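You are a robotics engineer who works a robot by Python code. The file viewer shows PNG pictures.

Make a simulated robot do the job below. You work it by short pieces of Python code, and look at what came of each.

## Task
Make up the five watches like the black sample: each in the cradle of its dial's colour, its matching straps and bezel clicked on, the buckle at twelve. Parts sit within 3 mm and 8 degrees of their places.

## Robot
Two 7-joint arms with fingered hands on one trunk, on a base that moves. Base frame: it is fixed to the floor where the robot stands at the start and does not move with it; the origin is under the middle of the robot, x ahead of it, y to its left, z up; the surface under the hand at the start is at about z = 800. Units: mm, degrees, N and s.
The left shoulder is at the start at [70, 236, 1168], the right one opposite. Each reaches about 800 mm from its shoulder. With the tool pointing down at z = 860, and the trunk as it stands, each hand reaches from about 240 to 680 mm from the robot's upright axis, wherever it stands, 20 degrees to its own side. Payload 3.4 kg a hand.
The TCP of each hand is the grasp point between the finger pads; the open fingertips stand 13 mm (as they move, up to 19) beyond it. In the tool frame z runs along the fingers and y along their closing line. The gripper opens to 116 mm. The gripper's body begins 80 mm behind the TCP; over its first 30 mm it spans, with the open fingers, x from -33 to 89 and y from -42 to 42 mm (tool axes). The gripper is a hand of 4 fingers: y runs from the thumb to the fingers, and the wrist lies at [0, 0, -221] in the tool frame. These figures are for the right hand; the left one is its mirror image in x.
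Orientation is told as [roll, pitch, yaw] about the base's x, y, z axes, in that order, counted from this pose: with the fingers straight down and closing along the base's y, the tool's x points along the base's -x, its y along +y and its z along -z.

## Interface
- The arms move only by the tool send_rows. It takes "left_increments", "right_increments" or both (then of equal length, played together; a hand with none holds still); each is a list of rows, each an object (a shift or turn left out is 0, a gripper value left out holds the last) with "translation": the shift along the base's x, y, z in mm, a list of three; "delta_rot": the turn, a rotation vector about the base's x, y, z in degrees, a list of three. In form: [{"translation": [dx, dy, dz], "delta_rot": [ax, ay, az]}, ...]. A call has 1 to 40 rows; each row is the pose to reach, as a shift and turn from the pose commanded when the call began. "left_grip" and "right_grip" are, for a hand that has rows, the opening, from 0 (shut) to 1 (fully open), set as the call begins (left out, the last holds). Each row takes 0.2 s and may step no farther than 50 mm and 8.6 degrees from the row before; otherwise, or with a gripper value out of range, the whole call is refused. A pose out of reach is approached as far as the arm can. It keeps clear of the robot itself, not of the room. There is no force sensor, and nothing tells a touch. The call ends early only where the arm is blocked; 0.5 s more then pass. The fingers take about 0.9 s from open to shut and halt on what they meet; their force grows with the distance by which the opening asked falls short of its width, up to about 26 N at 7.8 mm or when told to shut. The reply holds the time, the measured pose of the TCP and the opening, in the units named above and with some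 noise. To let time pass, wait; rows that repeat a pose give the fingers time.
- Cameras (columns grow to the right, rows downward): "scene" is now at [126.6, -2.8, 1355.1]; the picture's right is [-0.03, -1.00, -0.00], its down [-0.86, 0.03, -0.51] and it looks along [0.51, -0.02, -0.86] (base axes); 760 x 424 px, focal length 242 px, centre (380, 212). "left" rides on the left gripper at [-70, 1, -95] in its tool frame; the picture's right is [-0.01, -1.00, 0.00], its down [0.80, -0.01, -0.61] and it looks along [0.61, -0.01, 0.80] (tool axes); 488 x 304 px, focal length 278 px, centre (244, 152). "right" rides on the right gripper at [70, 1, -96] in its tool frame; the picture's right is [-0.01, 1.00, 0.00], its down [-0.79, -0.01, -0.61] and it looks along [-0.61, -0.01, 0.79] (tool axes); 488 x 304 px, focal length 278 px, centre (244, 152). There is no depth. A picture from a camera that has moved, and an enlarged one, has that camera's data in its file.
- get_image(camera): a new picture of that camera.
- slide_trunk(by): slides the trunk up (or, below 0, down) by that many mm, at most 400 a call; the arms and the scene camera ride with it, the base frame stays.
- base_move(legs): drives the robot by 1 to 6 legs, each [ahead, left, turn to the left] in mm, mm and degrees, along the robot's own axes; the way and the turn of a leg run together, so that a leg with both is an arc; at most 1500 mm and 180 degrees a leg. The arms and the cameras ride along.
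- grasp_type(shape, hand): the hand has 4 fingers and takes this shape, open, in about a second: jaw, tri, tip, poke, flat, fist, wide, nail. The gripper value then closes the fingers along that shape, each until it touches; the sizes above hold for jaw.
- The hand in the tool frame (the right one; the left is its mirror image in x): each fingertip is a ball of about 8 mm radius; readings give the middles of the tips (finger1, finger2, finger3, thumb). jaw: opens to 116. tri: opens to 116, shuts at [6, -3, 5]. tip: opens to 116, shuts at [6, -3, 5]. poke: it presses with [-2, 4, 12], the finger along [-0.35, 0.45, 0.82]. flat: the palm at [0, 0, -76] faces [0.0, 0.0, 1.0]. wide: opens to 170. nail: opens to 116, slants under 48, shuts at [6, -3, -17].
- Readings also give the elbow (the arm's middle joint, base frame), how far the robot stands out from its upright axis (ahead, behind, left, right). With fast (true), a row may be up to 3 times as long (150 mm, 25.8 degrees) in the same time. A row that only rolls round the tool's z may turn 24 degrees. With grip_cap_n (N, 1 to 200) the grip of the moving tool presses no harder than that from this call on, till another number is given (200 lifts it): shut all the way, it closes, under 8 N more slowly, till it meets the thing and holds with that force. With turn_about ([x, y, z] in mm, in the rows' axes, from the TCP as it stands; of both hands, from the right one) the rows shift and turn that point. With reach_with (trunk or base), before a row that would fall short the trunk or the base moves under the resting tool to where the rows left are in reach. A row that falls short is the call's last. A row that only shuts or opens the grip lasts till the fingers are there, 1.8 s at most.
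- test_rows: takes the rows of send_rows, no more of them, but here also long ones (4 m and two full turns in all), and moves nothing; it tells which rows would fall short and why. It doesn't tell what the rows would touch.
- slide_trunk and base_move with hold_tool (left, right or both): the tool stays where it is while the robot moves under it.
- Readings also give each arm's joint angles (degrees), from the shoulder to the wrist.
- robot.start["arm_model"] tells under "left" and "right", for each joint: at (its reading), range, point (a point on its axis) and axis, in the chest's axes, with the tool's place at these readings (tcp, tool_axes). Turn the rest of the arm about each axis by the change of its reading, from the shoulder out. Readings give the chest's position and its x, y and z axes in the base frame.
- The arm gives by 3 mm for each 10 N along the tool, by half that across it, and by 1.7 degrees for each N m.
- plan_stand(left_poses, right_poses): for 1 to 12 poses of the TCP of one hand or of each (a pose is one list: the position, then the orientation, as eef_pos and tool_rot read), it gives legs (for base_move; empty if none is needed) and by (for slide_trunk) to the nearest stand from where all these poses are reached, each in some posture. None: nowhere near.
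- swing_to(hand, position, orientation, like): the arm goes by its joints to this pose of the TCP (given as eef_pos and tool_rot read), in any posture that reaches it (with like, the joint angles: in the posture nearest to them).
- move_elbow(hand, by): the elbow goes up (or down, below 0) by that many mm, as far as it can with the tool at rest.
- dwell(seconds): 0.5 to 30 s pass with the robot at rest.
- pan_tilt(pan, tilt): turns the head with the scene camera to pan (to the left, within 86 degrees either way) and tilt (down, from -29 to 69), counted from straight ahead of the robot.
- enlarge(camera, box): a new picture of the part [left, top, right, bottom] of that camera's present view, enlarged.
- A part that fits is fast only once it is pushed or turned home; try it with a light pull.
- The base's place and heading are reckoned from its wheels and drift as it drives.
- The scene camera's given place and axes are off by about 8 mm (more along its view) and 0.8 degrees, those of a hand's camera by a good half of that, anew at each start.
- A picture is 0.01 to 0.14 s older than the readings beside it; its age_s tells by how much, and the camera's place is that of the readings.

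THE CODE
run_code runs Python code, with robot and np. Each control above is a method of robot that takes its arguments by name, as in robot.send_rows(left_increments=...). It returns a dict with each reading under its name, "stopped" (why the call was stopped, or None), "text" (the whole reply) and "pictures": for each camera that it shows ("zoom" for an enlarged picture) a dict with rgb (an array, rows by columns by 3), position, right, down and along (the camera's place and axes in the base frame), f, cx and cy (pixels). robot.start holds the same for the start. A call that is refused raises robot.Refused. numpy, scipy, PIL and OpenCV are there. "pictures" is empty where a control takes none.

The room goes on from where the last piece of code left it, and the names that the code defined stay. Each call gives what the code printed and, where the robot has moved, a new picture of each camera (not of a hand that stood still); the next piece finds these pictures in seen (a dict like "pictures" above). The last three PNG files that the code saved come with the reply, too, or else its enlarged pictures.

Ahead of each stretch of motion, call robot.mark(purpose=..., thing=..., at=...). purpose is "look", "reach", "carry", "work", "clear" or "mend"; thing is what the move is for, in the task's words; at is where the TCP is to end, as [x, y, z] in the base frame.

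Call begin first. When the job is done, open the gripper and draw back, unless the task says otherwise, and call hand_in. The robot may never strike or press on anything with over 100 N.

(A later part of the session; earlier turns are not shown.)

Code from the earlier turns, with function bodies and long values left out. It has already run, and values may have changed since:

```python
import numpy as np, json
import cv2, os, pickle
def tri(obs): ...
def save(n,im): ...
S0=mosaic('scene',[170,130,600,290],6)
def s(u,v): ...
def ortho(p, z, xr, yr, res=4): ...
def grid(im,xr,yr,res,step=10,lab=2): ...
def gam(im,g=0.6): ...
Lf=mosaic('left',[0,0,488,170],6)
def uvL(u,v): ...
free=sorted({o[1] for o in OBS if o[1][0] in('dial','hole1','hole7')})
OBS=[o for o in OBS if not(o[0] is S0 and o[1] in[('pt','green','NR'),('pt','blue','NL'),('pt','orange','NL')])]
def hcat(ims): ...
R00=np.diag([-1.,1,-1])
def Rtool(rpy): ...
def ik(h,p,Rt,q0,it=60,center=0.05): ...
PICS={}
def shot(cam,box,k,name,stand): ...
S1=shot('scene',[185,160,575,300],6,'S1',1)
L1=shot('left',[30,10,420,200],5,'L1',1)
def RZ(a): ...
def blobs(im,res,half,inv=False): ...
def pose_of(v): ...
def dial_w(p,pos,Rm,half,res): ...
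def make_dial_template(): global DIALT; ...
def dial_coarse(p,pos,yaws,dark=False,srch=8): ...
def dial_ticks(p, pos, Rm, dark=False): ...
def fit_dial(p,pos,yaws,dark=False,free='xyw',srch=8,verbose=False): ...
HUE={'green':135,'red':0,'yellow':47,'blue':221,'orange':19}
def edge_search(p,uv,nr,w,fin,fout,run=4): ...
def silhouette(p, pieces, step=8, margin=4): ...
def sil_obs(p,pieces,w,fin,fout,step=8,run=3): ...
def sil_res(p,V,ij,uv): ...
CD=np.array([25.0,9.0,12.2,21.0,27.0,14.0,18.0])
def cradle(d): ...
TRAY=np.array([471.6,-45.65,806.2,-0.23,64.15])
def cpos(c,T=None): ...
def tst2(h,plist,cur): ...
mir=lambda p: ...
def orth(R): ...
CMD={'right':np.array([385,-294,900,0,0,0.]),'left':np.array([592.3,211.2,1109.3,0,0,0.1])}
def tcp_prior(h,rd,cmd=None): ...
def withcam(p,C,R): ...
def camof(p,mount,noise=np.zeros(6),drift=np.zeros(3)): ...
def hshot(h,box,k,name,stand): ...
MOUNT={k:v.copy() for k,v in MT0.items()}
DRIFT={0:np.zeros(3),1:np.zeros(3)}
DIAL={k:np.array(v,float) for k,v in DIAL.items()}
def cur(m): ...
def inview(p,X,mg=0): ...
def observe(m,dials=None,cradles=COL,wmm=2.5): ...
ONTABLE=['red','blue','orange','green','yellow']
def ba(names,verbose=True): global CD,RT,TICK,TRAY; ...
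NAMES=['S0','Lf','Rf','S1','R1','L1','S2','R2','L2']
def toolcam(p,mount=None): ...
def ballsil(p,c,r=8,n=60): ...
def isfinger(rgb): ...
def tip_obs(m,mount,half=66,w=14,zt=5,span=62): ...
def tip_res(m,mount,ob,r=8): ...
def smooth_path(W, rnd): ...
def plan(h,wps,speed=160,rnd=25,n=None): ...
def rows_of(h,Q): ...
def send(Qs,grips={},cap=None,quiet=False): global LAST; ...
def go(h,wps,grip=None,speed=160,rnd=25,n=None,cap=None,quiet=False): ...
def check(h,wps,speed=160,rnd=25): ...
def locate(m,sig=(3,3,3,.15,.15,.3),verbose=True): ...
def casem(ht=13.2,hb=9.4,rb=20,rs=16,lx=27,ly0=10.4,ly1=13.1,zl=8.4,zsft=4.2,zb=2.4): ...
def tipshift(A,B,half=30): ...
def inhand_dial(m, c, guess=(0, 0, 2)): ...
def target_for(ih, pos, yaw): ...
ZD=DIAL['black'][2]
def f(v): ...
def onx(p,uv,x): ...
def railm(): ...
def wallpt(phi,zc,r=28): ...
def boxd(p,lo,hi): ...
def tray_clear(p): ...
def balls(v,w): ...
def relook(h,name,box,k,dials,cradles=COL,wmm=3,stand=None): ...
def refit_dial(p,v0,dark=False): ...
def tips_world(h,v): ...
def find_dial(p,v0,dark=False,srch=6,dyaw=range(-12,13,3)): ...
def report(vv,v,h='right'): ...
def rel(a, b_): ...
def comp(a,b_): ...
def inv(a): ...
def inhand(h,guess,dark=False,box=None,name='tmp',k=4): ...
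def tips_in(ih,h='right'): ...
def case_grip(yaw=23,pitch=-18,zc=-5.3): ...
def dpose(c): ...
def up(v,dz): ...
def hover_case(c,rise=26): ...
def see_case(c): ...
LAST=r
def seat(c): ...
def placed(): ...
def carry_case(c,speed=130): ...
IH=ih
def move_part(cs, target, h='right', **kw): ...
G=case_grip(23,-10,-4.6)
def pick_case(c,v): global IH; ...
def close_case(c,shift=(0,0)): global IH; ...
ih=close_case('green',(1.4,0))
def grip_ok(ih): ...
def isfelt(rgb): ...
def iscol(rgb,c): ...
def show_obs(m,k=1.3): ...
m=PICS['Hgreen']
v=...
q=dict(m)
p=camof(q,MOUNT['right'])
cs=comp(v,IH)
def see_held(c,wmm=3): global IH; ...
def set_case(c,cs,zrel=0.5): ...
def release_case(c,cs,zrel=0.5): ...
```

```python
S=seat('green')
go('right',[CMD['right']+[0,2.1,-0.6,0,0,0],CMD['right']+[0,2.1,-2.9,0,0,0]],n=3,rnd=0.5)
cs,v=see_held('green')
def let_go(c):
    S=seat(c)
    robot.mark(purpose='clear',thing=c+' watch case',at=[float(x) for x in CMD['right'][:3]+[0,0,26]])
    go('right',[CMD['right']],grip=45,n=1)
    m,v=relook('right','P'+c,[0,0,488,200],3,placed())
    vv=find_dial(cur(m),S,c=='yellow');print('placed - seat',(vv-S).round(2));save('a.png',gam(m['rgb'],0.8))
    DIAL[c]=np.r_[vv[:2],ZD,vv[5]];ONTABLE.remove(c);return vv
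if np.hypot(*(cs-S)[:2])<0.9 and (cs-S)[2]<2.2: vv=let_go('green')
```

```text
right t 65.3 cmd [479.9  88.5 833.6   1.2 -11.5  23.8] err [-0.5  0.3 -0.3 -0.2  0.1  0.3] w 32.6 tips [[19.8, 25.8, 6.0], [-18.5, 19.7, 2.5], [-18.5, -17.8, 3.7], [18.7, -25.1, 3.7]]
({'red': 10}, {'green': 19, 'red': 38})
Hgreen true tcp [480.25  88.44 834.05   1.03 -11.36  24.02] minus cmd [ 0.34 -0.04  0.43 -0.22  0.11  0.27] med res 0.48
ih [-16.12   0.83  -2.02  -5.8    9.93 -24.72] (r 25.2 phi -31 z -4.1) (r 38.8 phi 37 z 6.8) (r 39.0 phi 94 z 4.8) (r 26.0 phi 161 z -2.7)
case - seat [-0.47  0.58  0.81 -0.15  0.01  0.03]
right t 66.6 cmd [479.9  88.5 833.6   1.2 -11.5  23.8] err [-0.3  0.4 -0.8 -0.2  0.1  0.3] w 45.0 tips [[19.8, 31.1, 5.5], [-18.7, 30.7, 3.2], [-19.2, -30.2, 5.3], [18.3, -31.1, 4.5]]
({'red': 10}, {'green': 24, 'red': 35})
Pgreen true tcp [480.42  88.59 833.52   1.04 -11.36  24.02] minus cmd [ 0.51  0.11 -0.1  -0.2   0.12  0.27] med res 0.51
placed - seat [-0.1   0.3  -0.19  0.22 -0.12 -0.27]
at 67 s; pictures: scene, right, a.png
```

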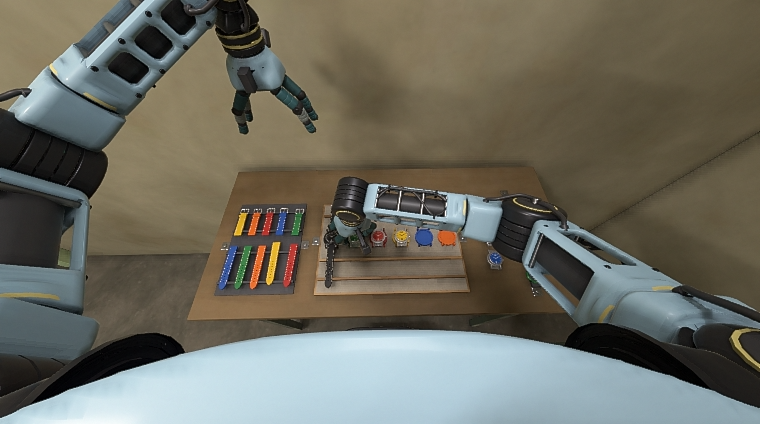

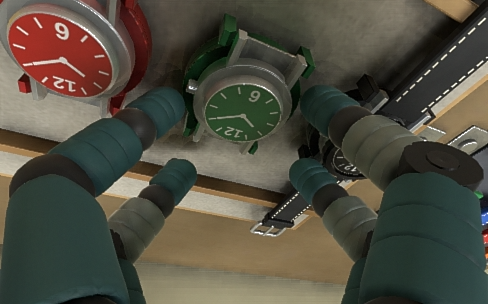

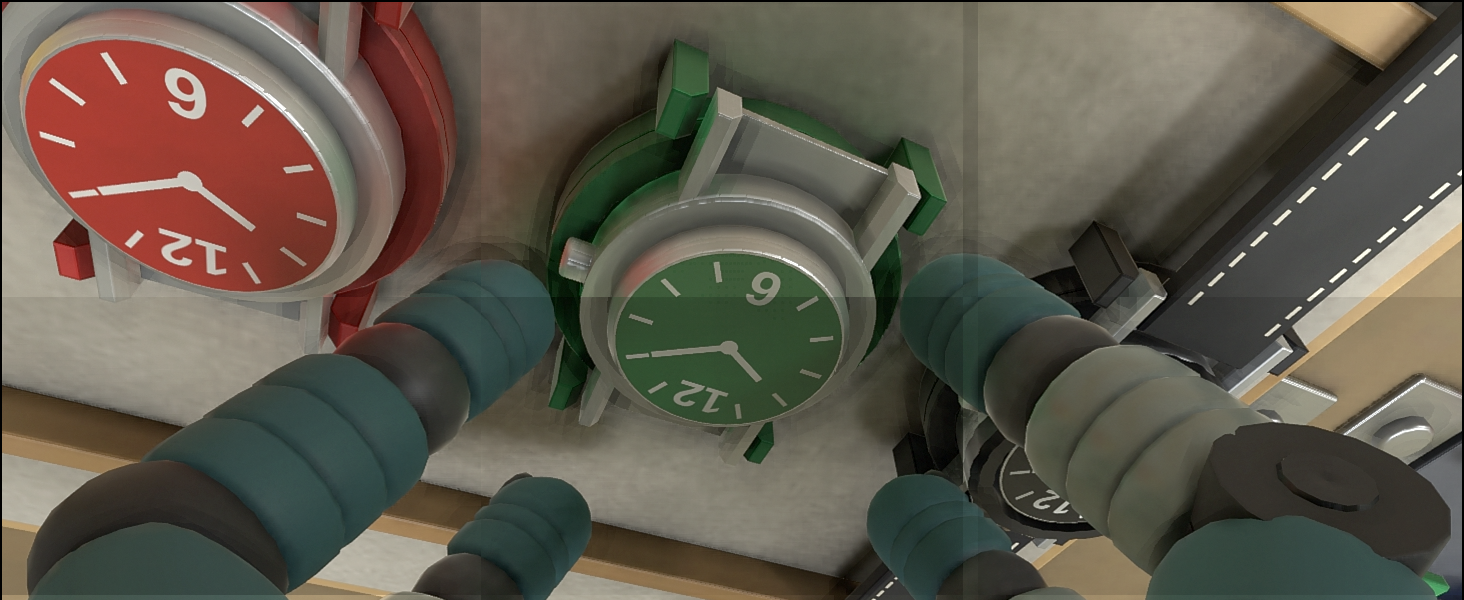

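```python
def fetch_case(c):
    v=hover_case(c)
    T=comp(dpose(c),G);off=(v-CMD['right'])*0.6;off[3:]=0
    go('right',[up(T-off,-1.8)],speed=55)
    v=see_case(c);e=v-T
    if np.hypot(*e[:2])>2.5 or e[2]>1.2: print('off; not closing');return None,None
    ih=close_case(c,-e[:2] if np.hypot(*e[:2])>0.8 else (0,0))
    if ih is None or not grip_ok(ih): print('grip not ok');return None,None
    return carry_case(c)
cs,v=fetch_case('orange')
```

```text
right t 71.3 cmd [ 480.1 -283.   839.9    0.   -10.    34.9] err [-0.2 -2.9 -2.4  0.   0.   0. ] w 46.9 tips [[19.8, 31.1, 5.5], [-19.1, 30.4, 3.9], [-19.9, -30.5, 4.5], [18.0, -31.5, 4.6]]
{'orange': 10}
Corange true tcp [ 479.44 -284.78  839.23   -0.04  -10.     34.77] minus cmd [-0.65 -1.79 -0.65 -0.04  0.   -0.1 ] med res 0.13
true - grasp [ 2.18 -1.1  21.29 -0.05  0.   -0.09]
right t 72.7 cmd [ 480.5 -281.9  816.5    0.   -10.    34.9] err [-0.1  0.8  1.3  0.1  0.   0. ] w 46.9 tips [[19.8, 31.1, 5.5], [-19.1, 30.4, 3.9], [-19.9, -30.5, 4.5], [18.0, -31.5, 4.6]]
{'orange': 10}
Corange true tcp [ 480.39 -280.6   818.42    0.02  -10.     34.78] minus cmd [-0.08  1.32  1.96  0.02  0.   -0.09] med res 0.16
true - grasp [ 1.69  1.79  0.26  0.01  0.   -0.09]
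right t 73.8 cmd [ 480.2 -284.3  816.5    0.   -10.    34.9] err [2.2 0.4 0.7 0.  0.  0. ] w 33.7 tips [[18.2, 25.9, 4.7], [-19.3, 20.8, 3.8], [-19.2, -20.8, 4.0], [18.2, -26.5, 5.4]]
(array([-20.12,   0.34,  -0.67,  -3.7 ,   9.13, -23.3 ]), '(r 25.7 phi -17 z -3.7) (r 44.4 phi 40 z 3.6) (r 44.6 phi 95 z 3.5) (r 27.0 phi 151 z -4.2)')
right t 76.1 cmd [ 484.  -166.   843.2   -0.2   -9.8   22.9] err [ 0.9 -1.5  1.5 -0.   0.3  0.3] w 32.2 tips [[18.2, 25.9, 4.7], [-18.8, 19.5, 4.4], [-19.0, -18.5, 2.7], [18.3, -24.5, 4.7]]
({}, {'yellow': 25, 'blue': 35, 'orange': 25})
Horange true tcp [ 484.72 -166.58  844.72   -0.15   -9.83   23.27] minus cmd [ 0.72 -0.61  1.52  0.05  0.01  0.38] med res 0.26
ih [-20.23   0.72  -0.88  -3.94   8.12 -23.52] (r 25.3 phi -17 z -3.3) (r 43.4 phi 41 z 2.8) (r 43.5 phi 93 z 4.2) (r 25.3 phi 151 z -3.6)
case - seat [ 0.55 -0.41 12.3  -0.17 -0.97  0.1 ]
at 76 s; pictures: scene, right, a.png
```

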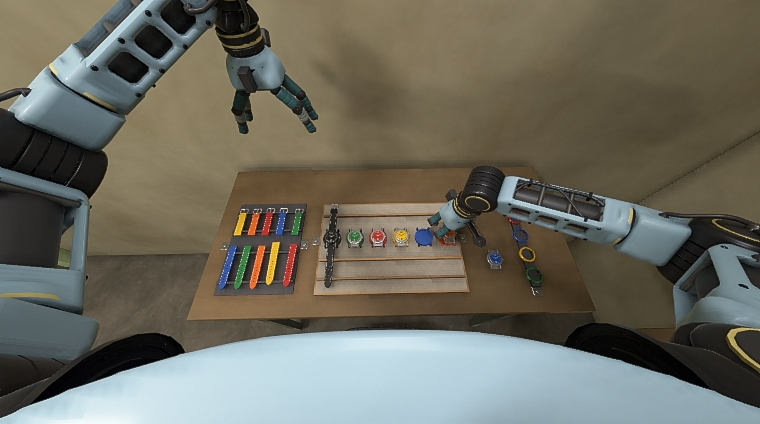

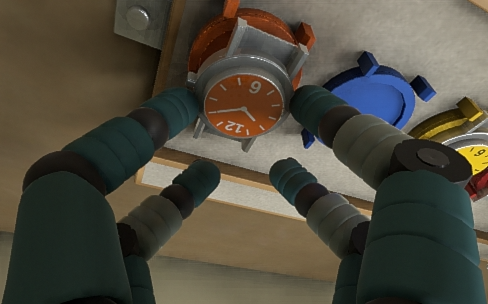

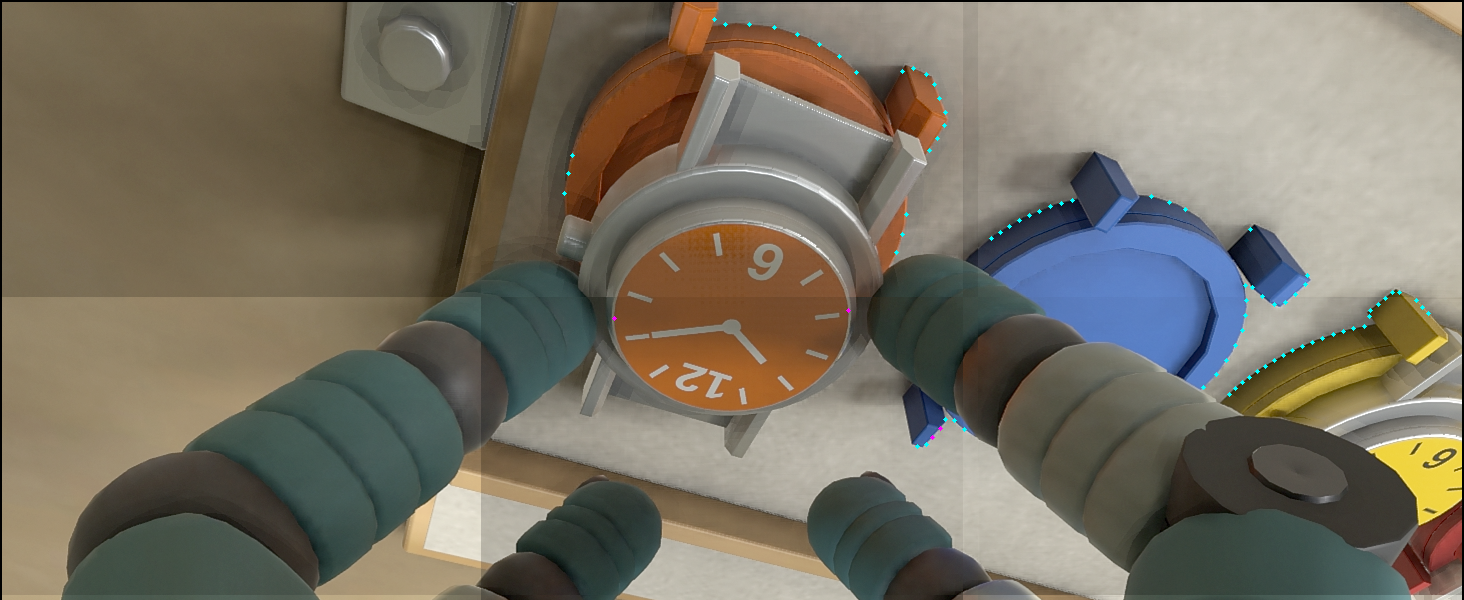

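```python
def set_case(c,cs):
    S=seat(c)
    c1=cs.copy();c1[:2]=S[:2]+0.7*(cs[:2]-S[:2]);c1[3:]=S[3:]+(cs[3:]-S[3:])*(abs(cs[3:]-S[3:])>1.2)
    go('right',[move_part(c1,up(S,7.5)),move_part(c1,up(S,3.5))],speed=30,rnd=2)
    cs,v=see_held(c)
    if cs is None or np.hypot(*(cs-S)[:2])>2.2: print('not centred');return None
    e=(cs-S);d=np.r_[-e[:2]*0.9,0,0,0,0]
    go('right',[up(CMD['right']+d,-0.6),up(CMD['right']+d,0.5-e[2])],n=3,rnd=0.5)
    cs,v=see_held(c)
    if np.hypot(*(cs-S)[:2])<1.0 and (cs-S)[2]<2.2: return let_go(c)
    print('not let go')
vv=set_case('orange',cs)
```

```text
right t 77.1 cmd [ 483.6 -165.7  834.4   -0.2   -9.8   22.9] err [-1.3  0.6  0.7 -0.1  0.1 -0.2] w 32.2 tips [[18.2, 25.9, 4.7], [-18.8, 19.5, 4.4], [-19.0, -18.5, 2.7], [18.3, -24.5, 4.7]]
({}, {'yellow': 25, 'blue': 36, 'orange': 25})
Horange true tcp [ 483.63 -165.07  836.22   -0.12   -9.85   22.77] minus cmd [ 0.02  0.61  1.82  0.08 -0.01 -0.12] med res 0.36
ih [-20.21   0.73  -0.93  -3.97   8.08 -23.53] (r 25.3 phi -17 z -3.2) (r 43.3 phi 41 z 2.8) (r 43.5 phi 93 z 4.2) (r 25.3 phi 151 z -3.6)
case - seat [-0.57  1.28  3.75 -0.16 -1.01 -0.4 ]
right t 78.1 cmd [ 484.1 -166.8  831.1   -0.2   -9.8   22.9] err [ 0.2 -0.3  0.5 -0.1  0.2  0. ] w 32.5 tips [[18.2, 25.9, 4.7], [-18.8, 19.5, 4.4], [-19.0, -18.5, 2.7], [18.3, -24.5, 4.7]]
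({}, {'yellow': 20, 'blue': 45, 'orange': 37})
Horange true tcp [ 483.99 -165.67  832.7    -0.09   -9.77   22.82] minus cmd [-0.14  1.17  1.55  0.1   0.07 -0.07] med res 0.33
ih [-20.11   0.6   -0.83  -4.65   9.85 -23.46] (r 25.5 phi -17 z -3.3) (r 43.2 phi 41 z 4.0) (r 43.2 phi 93 z 5.4) (r 25.2 phi 151 z -3.6)
case - seat [-0.09  0.58  0.37 -0.86  0.83 -0.17]
right t 79.0 cmd [ 484.1 -166.8  831.1   -0.2   -9.8   22.9] err [ 0.1  0.1  0.4 -0.1  0.2  0. ] w 44.3 tips [[19.1, 31.2, 5.2], [-19.2, 27.9, 5.2], [-19.1, -28.9, 3.7], [17.8, -30.3, 5.2]]
({}, {'yellow': 21, 'blue': 42, 'orange': 45})
Porange true tcp [ 483.89 -165.33  832.5    -0.13   -9.71   22.8 ] minus cmd [-0.23  1.5   1.35  0.06  0.13 -0.09] med res 0.38
placed - seat [-0.29  0.43 -0.08  0.33 -0.19  0.02]
at 79 s; pictures: scene, right, a.png
```

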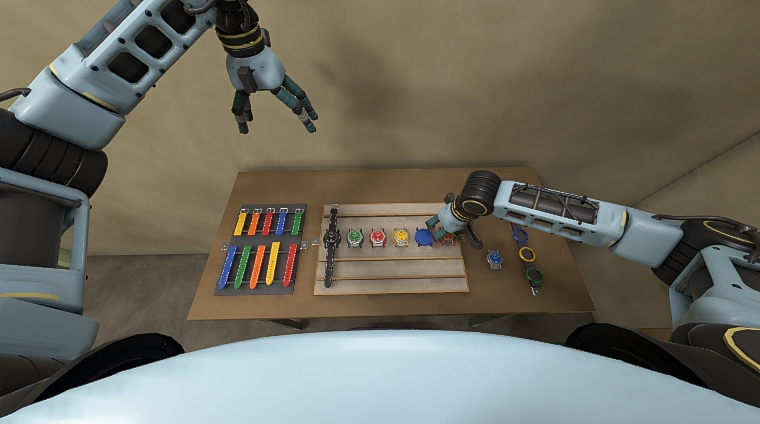

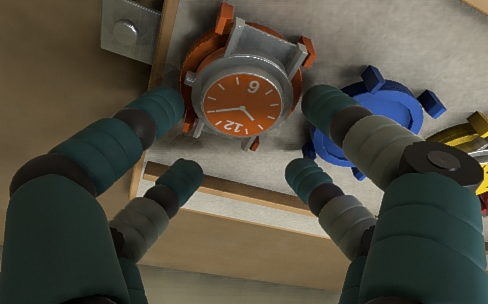

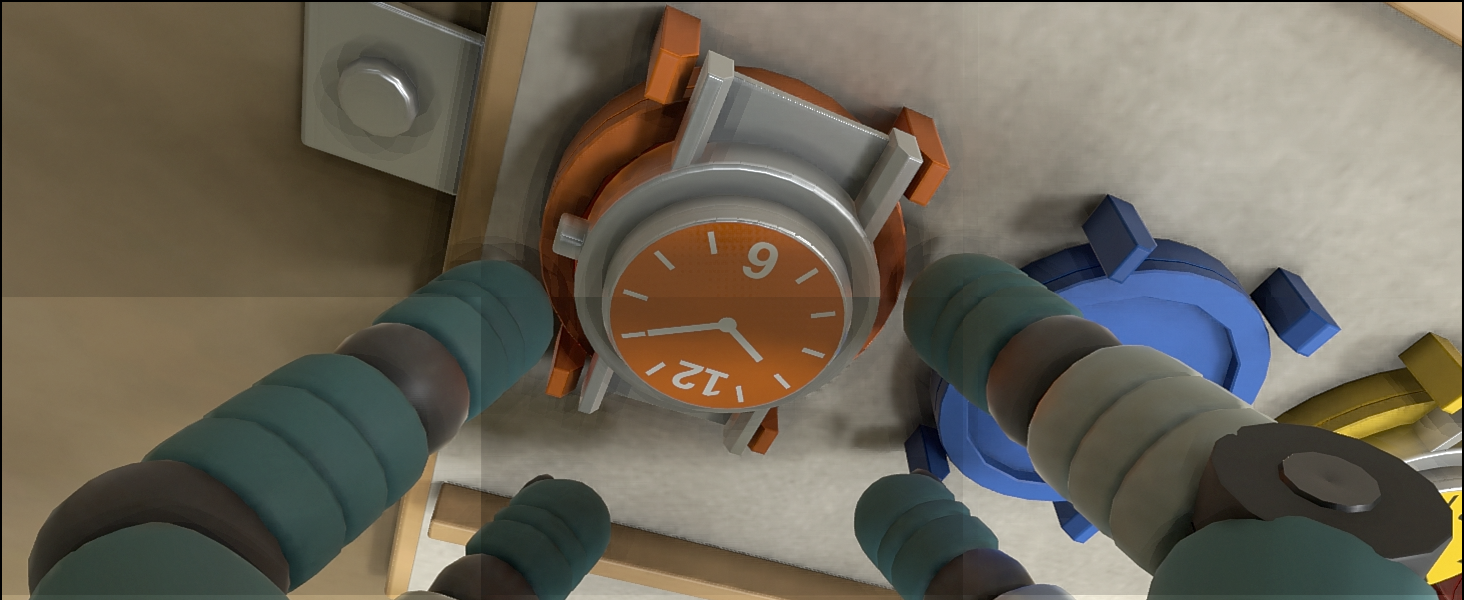

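```python
def fetch_case(c):
    v=hover_case(c)
    T=comp(dpose(c),G);off=np.array([-0.2,1.1,0,0,0,0])+0.15*(v-CMD['right']);off[2:]=0
    go('right',[up(T-off,-1.9)],speed=55)
    v=see_case(c);e=v-T
    if np.hypot(*e[:2])>2.5 or e[2]>1.2: print('off; not closing');return None,None
    ih=close_case(c,-e[:2] if np.hypot(*e[:2])>0.8 else (0,0))
    if ih is None or not grip_ok(ih): print('grip not ok');return None,None
    return carry_case(c)
cs,v=fetch_case('blue')
```

```text
right t 81.2 cmd [ 416.5 -287.6  839.9   -0.   -10.    17.9] err [-0.5  1.7  1.   0.1 -0.2  0.1] w 46.3 tips [[19.1, 31.2, 5.2], [-18.9, 30.6, 4.7], [-19.3, -31.1, 5.1], [17.6, -32.3, 5.0]]
{'blue': 10}
Cblue true tcp [ 416.17 -285.39  841.32    0.03  -10.09   17.99] minus cmd [-0.34  2.19  1.44  0.03 -0.09  0.12] med res 0.16
true - grasp [ 4.41  2.19 23.03  0.05 -0.09  0.12]
right t 82.6 cmd [ 416.8 -289.   816.    -0.   -10.    17.9] err [ 0.   0.2  0.4  0.  -0.1  0.1] w 46.6 tips [[19.1, 31.2, 5.2], [-18.9, 30.6, 4.7], [-19.3, -31.1, 5.1], [17.6, -32.3, 5.0]]
{'blue': 10}
Cblue true tcp [ 417.44 -287.25  818.33   -0.03  -10.04   17.97] minus cmd [ 0.67  1.76  2.36 -0.03 -0.04  0.11] med res 0.19
true - grasp [ 1.05  0.03  0.28 -0.01 -0.04  0.11]
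right t 83.7 cmd [ 415.8 -289.3  816.    -0.   -10.    17.9] err [ 0.9  1.8  2.3  0.  -0.1  0.1] w 32.6 tips [[19.1, 26.9, 5.4], [-19.6, 21.0, 3.9], [-18.4, -21.1, 3.7], [17.7, -26.0, 5.4]]
(array([-18.62,   0.74,  -1.28,  -3.82,   9.16, -23.65]), '(r 26.1 phi -23 z -4.2) (r 43.2 phi 39 z 3.9) (r 42.9 phi 97 z 4.0) (r 26.8 phi 153 z -3.8)')
right t 87.4 cmd [ 482.8 -102.9  843.6   -0.2   -9.9   23.2] err [ 0.5  0.4 -1.4 -0.2 -0.2 -0.1] w 31.5 tips [[19.1, 26.9, 5.4], [-19.5, 16.9, 3.4], [-18.7, -17.6, 4.0], [17.7, -24.1, 5.1]]
({'orange': 8}, {'red': 27, 'yellow': 44, 'blue': 21, 'orange': 34})
Hblue true tcp [ 484.29 -102.03  843.73   -0.27  -10.27   23.15] minus cmd [ 1.5   0.9   0.16 -0.11 -0.36 -0.08] med res 0.36
ih [-18.66   0.79  -1.04  -3.99   9.05 -23.98] (r 26.1 phi -23 z -4.4) (r 41.3 phi 43 z 4.2) (r 41.6 phi 93 z 3.5) (r 24.9 phi 153 z -3.8)
case - seat [ 1.42  0.94 11.27 -0.07 -0.46 -0.44]
at 87 s; pictures: scene, right, a.png
```

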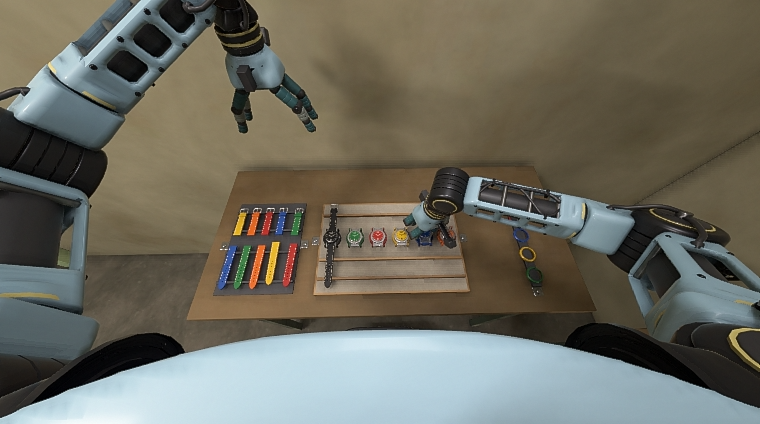

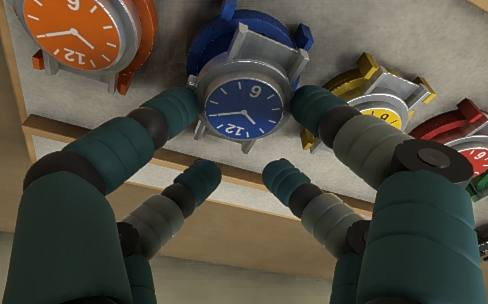

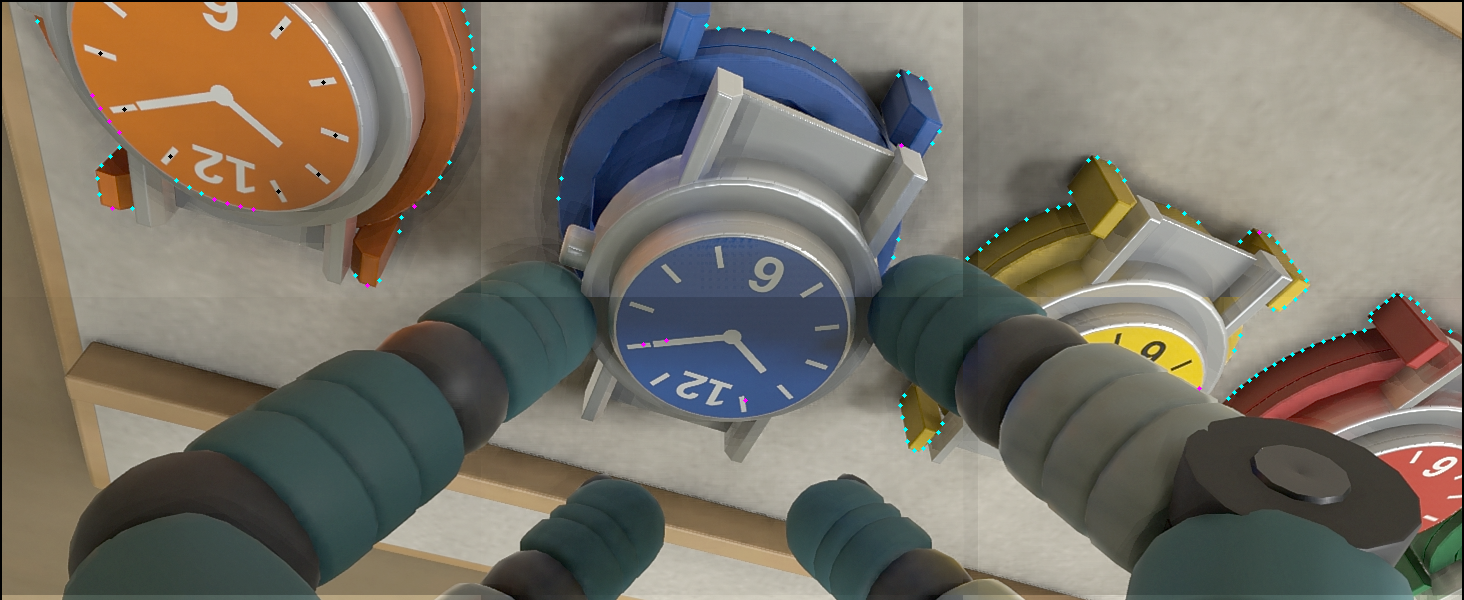

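```python
vv=set_case('blue',cs)
```

```text
right t 88.3 cmd [ 481.8 -103.6  835.8   -0.2   -9.9   23.2] err [ 0.4 -0.6 -0.9 -0.2 -0.2 -0.1] w 31.5 tips [[19.1, 26.9, 5.4], [-19.5, 16.9, 3.4], [-18.7, -17.6, 4.0], [17.7, -24.1, 5.1]]
({'orange': 10}, {'red': 22, 'yellow': 42, 'blue': 28, 'orange': 36})
Hblue true tcp [ 482.7  -103.47  836.03   -0.29  -10.01   23.14] minus cmd [ 0.9   0.12  0.24 -0.13 -0.1  -0.09] med res 0.4
ih [-18.66   0.79  -1.05  -3.98   9.06 -23.98] (r 26.1 phi -23 z -4.4) (r 41.3 phi 43 z 4.2) (r 41.6 phi 93 z 3.5) (r 24.9 phi 153 z -3.8)
case - seat [-0.18 -0.5   3.64 -0.18 -0.21 -0.44]
right t 89.2 cmd [ 482.  -103.1  832.6   -0.2   -9.9   23.2] err [-0.3 -1.3  0.5 -0.2 -0.2 -0.1] w 31.5 tips [[19.1, 26.9, 5.4], [-19.5, 16.9, 3.4], [-18.7, -17.6, 4.0], [17.7, -24.1, 5.1]]
({'orange': 10}, {'red': 21, 'yellow': 47, 'blue': 31, 'orange': 36})
Hblue true tcp [ 482.52 -103.37  833.81   -0.29   -9.98   23.13] minus cmd [ 0.56 -0.23  1.16 -0.13 -0.07 -0.1 ] med res 0.35
ih [-18.66   0.79  -1.05  -3.96   9.03 -23.97] (r 26.1 phi -23 z -4.4) (r 41.3 phi 43 z 4.2) (r 41.6 phi 93 z 3.5) (r 24.9 phi 153 z -3.8)
case - seat [-0.37 -0.4   1.44 -0.17 -0.22 -0.45]
right t 90.1 cmd [ 482.  -103.1  832.6   -0.2   -9.9   23.2] err [-0.4 -1.2  0.5 -0.2 -0.2 -0.1] w 44.3 tips [[19.3, 30.2, 5.3], [-19.7, 28.7, 4.1], [-19.1, -29.7, 5.0], [17.1, -30.8, 4.3]]
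({'orange': 10}, {'red': 21, 'yellow': 40, 'blue': 39, 'orange': 32})
Pblue true tcp [ 482.46 -103.27  833.49   -0.27  -10.     23.15] minus cmd [ 0.49 -0.14  0.84 -0.11 -0.09 -0.08] med res 0.42
placed - seat [-0.28 -0.25 -0.11  0.27 -0.07 -0.46]
at 90 s; pictures: scene, right, a.png
```

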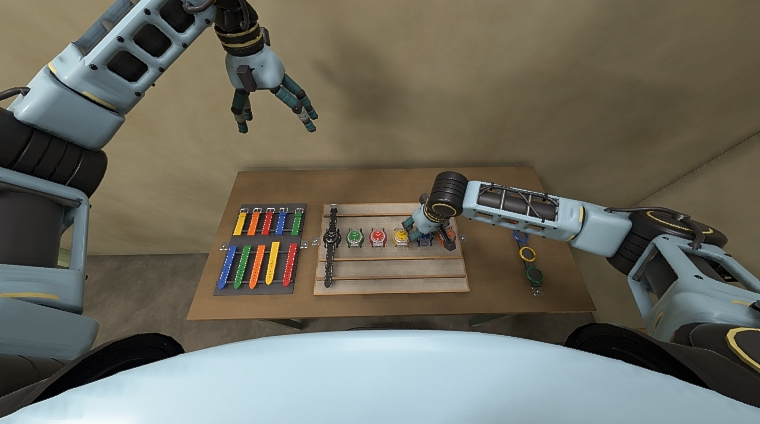

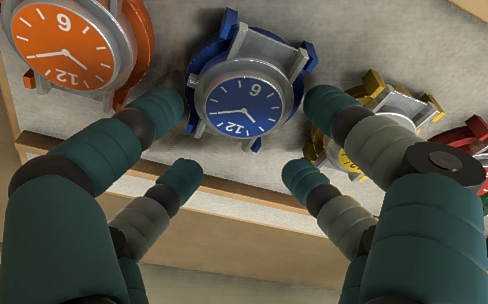

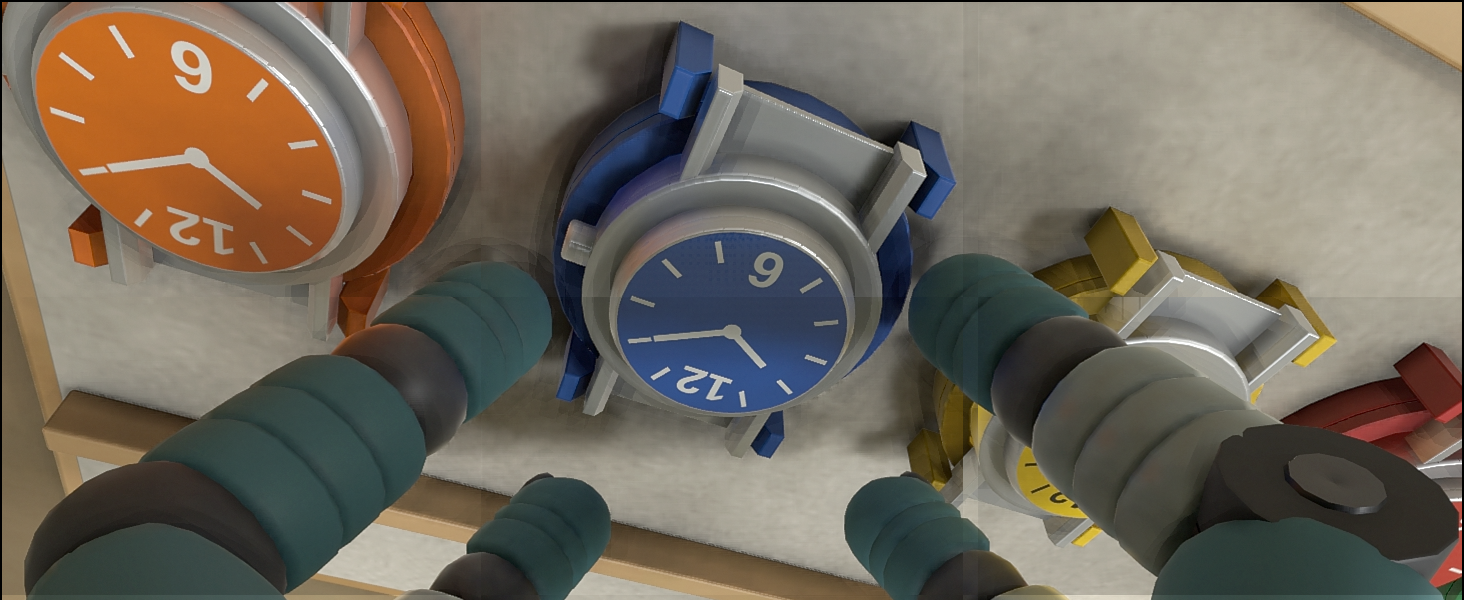

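```python
for n in NAMES:
    m=PICS[n]
# heights by triangulating holes / rack corners with the calibrated cameras
pS,pL=cur(S0),cur(Lf)
for n in free:
    if n[0].startswith('hole'):
        X,e=tri([(cur(o[0]),o[2]) for o in OBS if o[1]==n]);print(n,X.round(1),np.round(e,2))
print('rack corner',tri([(cur(S0),s(657,762)[1]),(cur(Lf),uvL(853,625))]))
ZS=816.0
xr=(330,600);yr=(225,435)
a=grid(ortho(cur(L1),ZS,xr,yr,4.4),xr,yr,4.4,10,2);b_=grid(ortho(cur(S1),ZS,xr,yr,4.4),xr,yr,4.4,10,2)
save('a.png',hcat([gam(a,0.7),gam(b_,0.7)]))
xr=(320,590);yr=(115,180)
a=grid(ortho(cur(L1),822.5,xr,yr,5),xr,yr,5,10,2);b_=grid(ortho(cur(S1),822.5,xr,yr,5),xr,yr,5,10,2);c_=grid(ortho(cur(Lf),822.5,xr,yr,5),xr,yr,5,10,2)
save('b.png',hcat([gam(a,0.6),gam(b_,0.6),gam(c_,0.6)]))
```

```text
('hole1', 'black') [391.  146.5 822.6] [0.04 0.04]
('hole1', 'green') [394.9 375.2 815.9] [0.09 0.09]
('hole1', 'orange') [394.9 336.3 815.9] [0.11 0.11]
('hole1', 'red') [397.7 251.3 816. ] [0.08 0.08]
('hole1', 'yellow') [404.1 298.5 816. ] [0.11 0.11]
('hole7', 'black') [349.  146.7 822.7] [0.01 0.01]
('hole7', 'orange') [352.9 336.3 816. ] [0.07 0.07]
('hole7', 'red') [355.8 252.5 816.1] [0.04 0.04]
('hole7', 'yellow') [362.1 297.5 816. ] [0.03 0.03]
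rack corner (array([ 75.52300854,  72.66408447, 696.02461225]), [np.float64(225.97202435358787), np.float64(225.97202435358787)])
at 90 s; pictures: a.png, b.png
```

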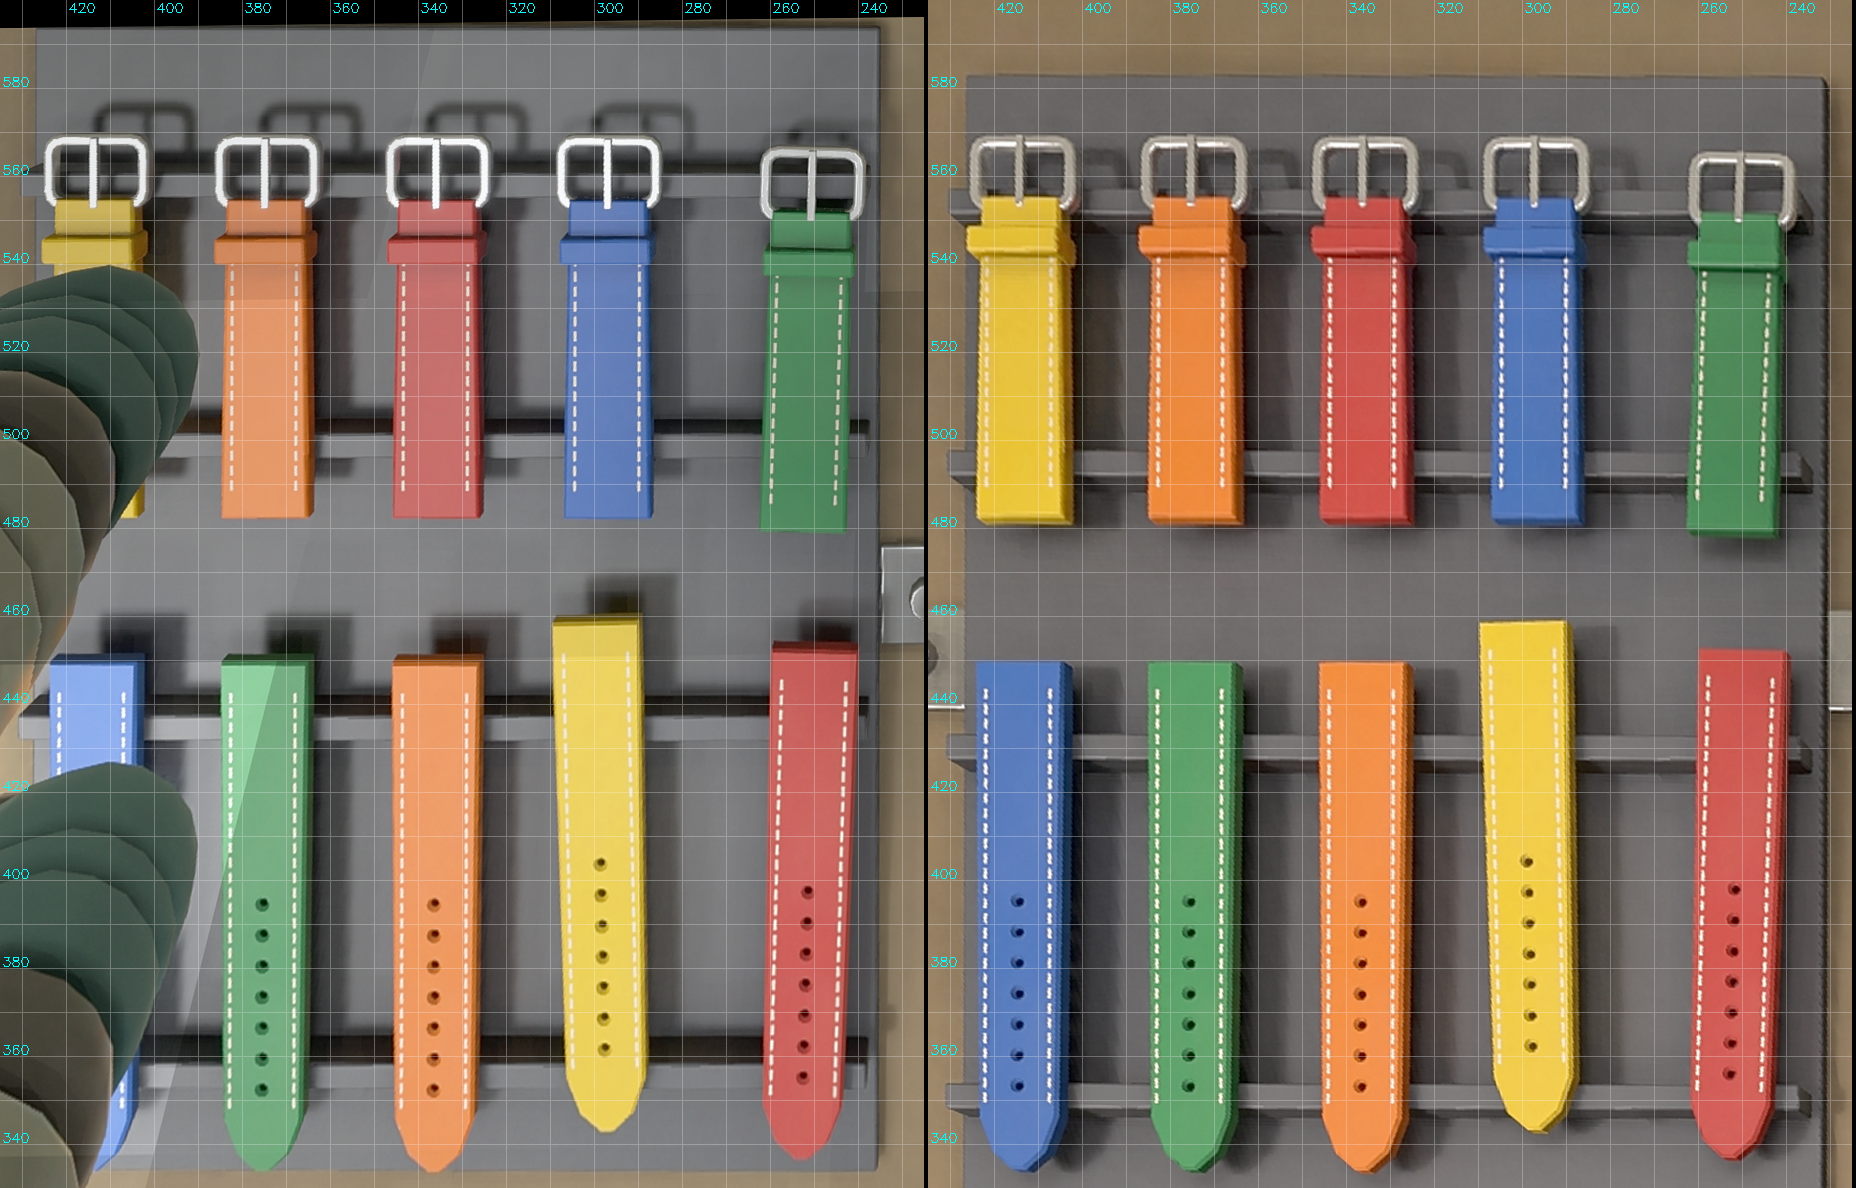

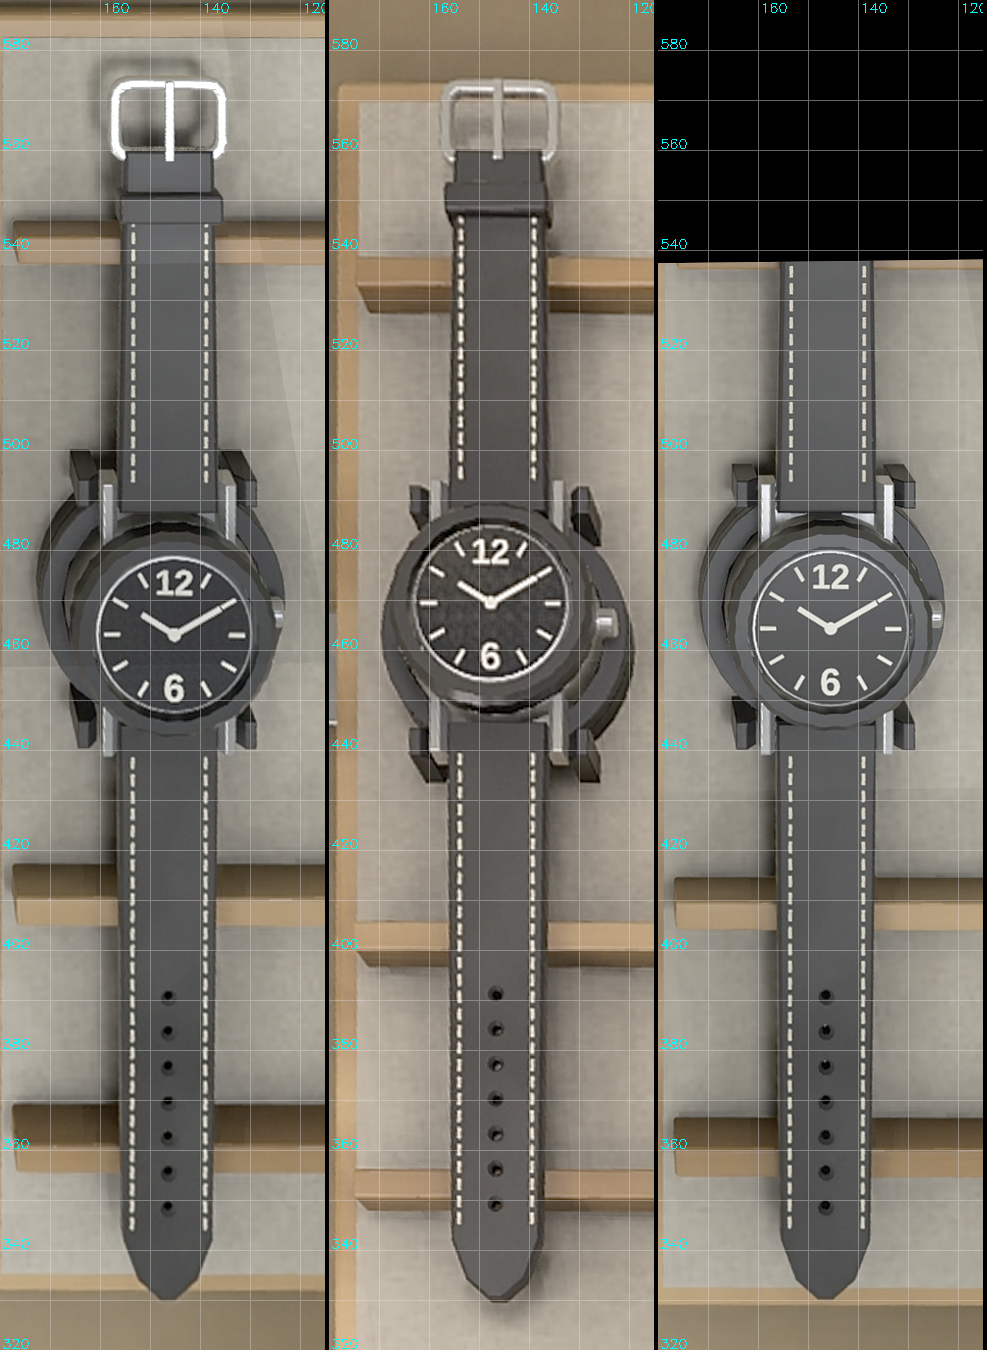

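```python
print(LAST['left_eef_pos'],LAST['left_joint angles'],LAST['chest position'],LAST['robot x, y, heading'])
for sh in([47,-145,0],[55,-150,0]):
    sh=np.array(sh);pl=[[527,251,860],[527,251,819],[527,251,850],[527,414,850],[527,414,819],[527,414,850],[532,-173,850],[532,-173,826],[532,-195,826],[532,-173,850],[402,251,850],[402,251,819],[402,251,850],[397,82,860],[397,82,826],[397,-173,850],[397,-173,826],[402,414,850],[402,414,819]]
    print(sh,tst2('left',[list(np.array(p)-sh)+[0,0,0] for p in pl],CMD['left'][:3]))
for sh in([47,-145,0],):
  q=LAST['left_joint angles']
  for p in([527,414,819],[532,-173,826],[397,82,860],[402,251,850],[397,-173,826]):
    q,e,pt_=ik('left',np.array(p)-sh-np.array(LAST['chest position']),Rtool([0,0,0]),q,60,0.2);print(p,q.round(0),round(e,1))
```

```text
[591.6, 212.6, 1108.8] [84.1, 37.3, -65.7, 86.4, -96.4, 110.3, -43.0] [73.6, 19.4, 1240.6] [73.5, 19.7, 0.0]
[  47 -145    0] every row is in reach
left fingertips at the last pose, as now bent (base frame): [[373.0, 626.0, 814.0], [335.0, 626.0, 814.0], [335.0, 494.0, 814.0], [373.0, 494.0, 814.0]]
[  55 -150    0] every row is in reach
left fingertips at the last pose, as now bent (base frame): [[365.0, 631.0, 814.0], [327.0, 631.0, 814.0], [327.0, 499.0, 814.0], [365.0, 499.0, 814.0]]
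[527, 414, 819] [ 46.  76. -73.  73. -93.  62. -93.] 0.0
[532, -173, 826] [  69.    4. -101.   77. -108.   74.  -12.] 0.0
[397, 82, 860] [  54.   68.  -92.  137. -125.   77.  -17.] 0.0
[402, 251, 850] [  35.   96.  -74.  128. -112.   57.  -51.] 0.0
[397, -173, 826] [  68.    7. -108.  104. -116.   76.   13.] 0.0
at 90 s; pictures: scene
```

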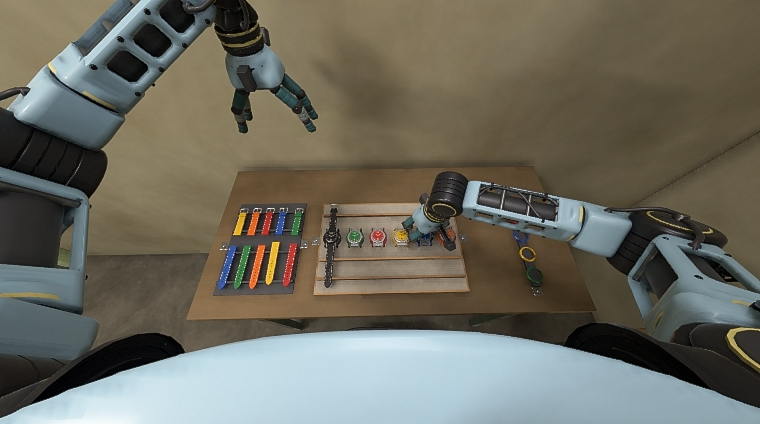

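```python
c0=CMD['right'].copy()
n=13
QR=plan('right',[up(c0,32),[403,-255,900,0,0,0]],n=n);QL=plan('left',[[480,396,892,0,0,0]],n=n)
tx=robot.test_rows(left_increments=rows_of('left',QL),right_increments=rows_of('right',QR))['text'];print(tx)
if tx.startswith('every row'):
    robot.mark(purpose='reach',thing='green buckle strap',at=[524,251,819])
    send({'right':QR,'left':QL},{'left':24.5})
    La=hshot('left',[150,0,488,250],3,'La',1)
    r=robot.base_move(legs=[[47,-145,0]]);print(r['text']);B0=LAST;LAST=r
```

```text
every row is in reach
left fingertips at the last pose, as now bent (base frame): [[498.0, 463.0, 887.0], [460.0, 463.0, 887.0], [460.0, 331.0, 887.0], [498.0, 331.0, 887.0]]
right fingertips at the last pose, as now bent (base frame): [[384.0, -224.0, 895.0], [422.0, -227.0, 896.0], [422.0, -284.0, 895.0], [385.0, -286.0, 895.0]]
right t 93.9 cmd [ 403. -255.  900.    0.    0.    0.] err [-0.3  1.1 -0.6  0.1 -0.2  0. ] w 44.8 tips [[19.3, 30.2, 5.3], [-19.1, 31.1, 4.5], [-18.6, -29.9, 5.4], [17.1, -30.8, 4.3]]
left t 93.9 cmd [480. 396. 892.   0.   0.   0.] err [-1.  -0.1 -0.6 -0.1  0.1  0.1] w 24.3 tips [[-18.8, 19.5, 4.3], [19.3, 20.2, 5.0], [18.2, -20.1, 5.0], [-19.2, -19.7, 4.9]]
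t: 96.0
left_eef_pos: [525.0, 254.0, 892.1]
left_tool_rot: [-0.1, 0.1, 0.2]
left_width: 24.3
left_shape: jaw
left_fingertips: [[-18.8, 19.5, 4.3], [19.3, 20.2, 5.0], [18.2, -20.1, 5.0], [-19.2, -19.7, 4.9]]
left_joint angles: [58.9, 78.0, -79.6, 107.3, -102.4, 72.9, -59.4]
left_elbow: [261.0, 376.7, 1210.4]
right_eef_pos: [449.7, -397.9, 900.5]
right_tool_rot: [0.1, -0.2, 0.0]
right_width: 44.8
right_shape: jaw
right_fingertips: [[19.3, 30.2, 5.3], [-19.1, 31.1, 4.5], [-18.6, -29.9, 5.4], [17.1, -30.8, 4.3]]
right_joint angles: [47.1, 78.1, -72.3, 131.0, 67.3, -77.1, -35.9]
right_elbow: [251.7, -620.8, 1199.1]
trunk travel left (down, up): [-756.0, 184.0]
robot x, y, heading: [116.9, -121.4, -0.1]
stands out: [504.0, 263.0, 563.0, 564.0]
chest position: [118.2, -122.0, 1249.0]
chest axes: [[1.0, 0.0008, -0.0016], [-0.0008, 1.0, -0.0008], [0.0016, 0.0008, 1.0]]
head pan, tilt: [-1.8, 59.1]
at 96 s; pictures: scene, right, left, 899_zoom.png, 900_zoom.png, 901_zoom.png
```

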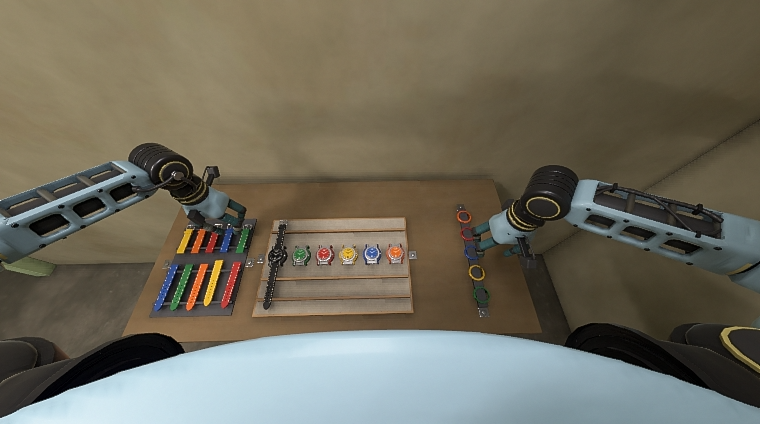

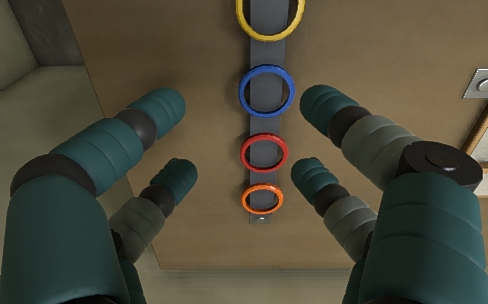

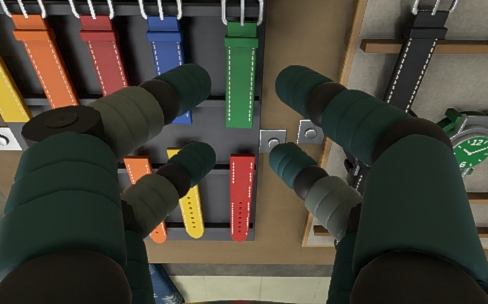

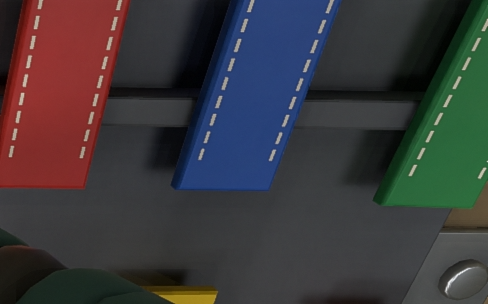

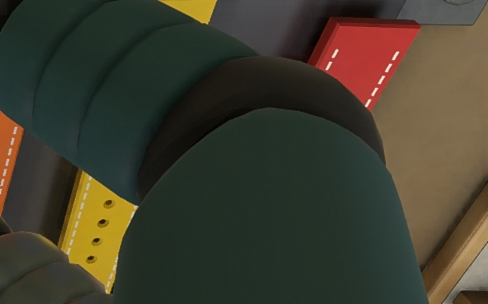

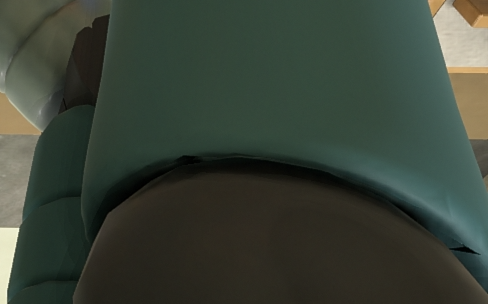

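```python
CUR=2;DRIFT[2]=np.zeros(3)
for h in CMD: CMD[h][:2]+=[45,-141.8]
S4=shot('scene',[145,205,500,325],6,'S4',2)
observe(S4,dials=placed(),wmm=4);locate(S4,sig=(5,5,2,.15,.15,.5));print(observe(S4,dials=placed(),wmm=1));locate(S4,sig=(5,5,2,.15,.15,.5))
for c in placed():
    vv=find_dial(cur(S4),dpose(c),c=='yellow',3,[0]);print(c,(vv-seat(c)).round(1))
Lb=hshot('left',[0,0,488,250],4,'Lb',2)
print(observe(Lb,dials=placed(),wmm=4))
save('a.png',gam(Lb['rgb'],0.8))
save('b.png',S4['rgb'][:,:1700])
```

```text
S4 [-0.99 -2.03 -0.04 -0.   -0.04 -0.17] 0.2
({'black': 10, 'green': 10, 'red': 10, 'yellow': 10, 'blue': 10, 'orange': 10}, {'green': 18, 'red': 38, 'yellow': 37, 'blue': 36, 'orange': 39})
S4 [-0.24 -2.12  0.18  0.    0.03 -0.16] 0.17
black [ 0.6  0.6 -1.4  0.3 -0.2 -0. ]
green [-0.1  0.4 -0.4  0.5 -0.1 -0.3]
red [-0.   0.2  0.9  0.7  0.4  0.2]
yellow [-0.9 -0.7  1.5  0.9  0.3  0.1]
blue [-0.4 -0.3  0.1  0.5 -0.2 -0.5]
orange [-0.4  0.4  0.3  0.7  0.1  0. ]
({}, {})
at 96 s; pictures: a.png, b.png
```

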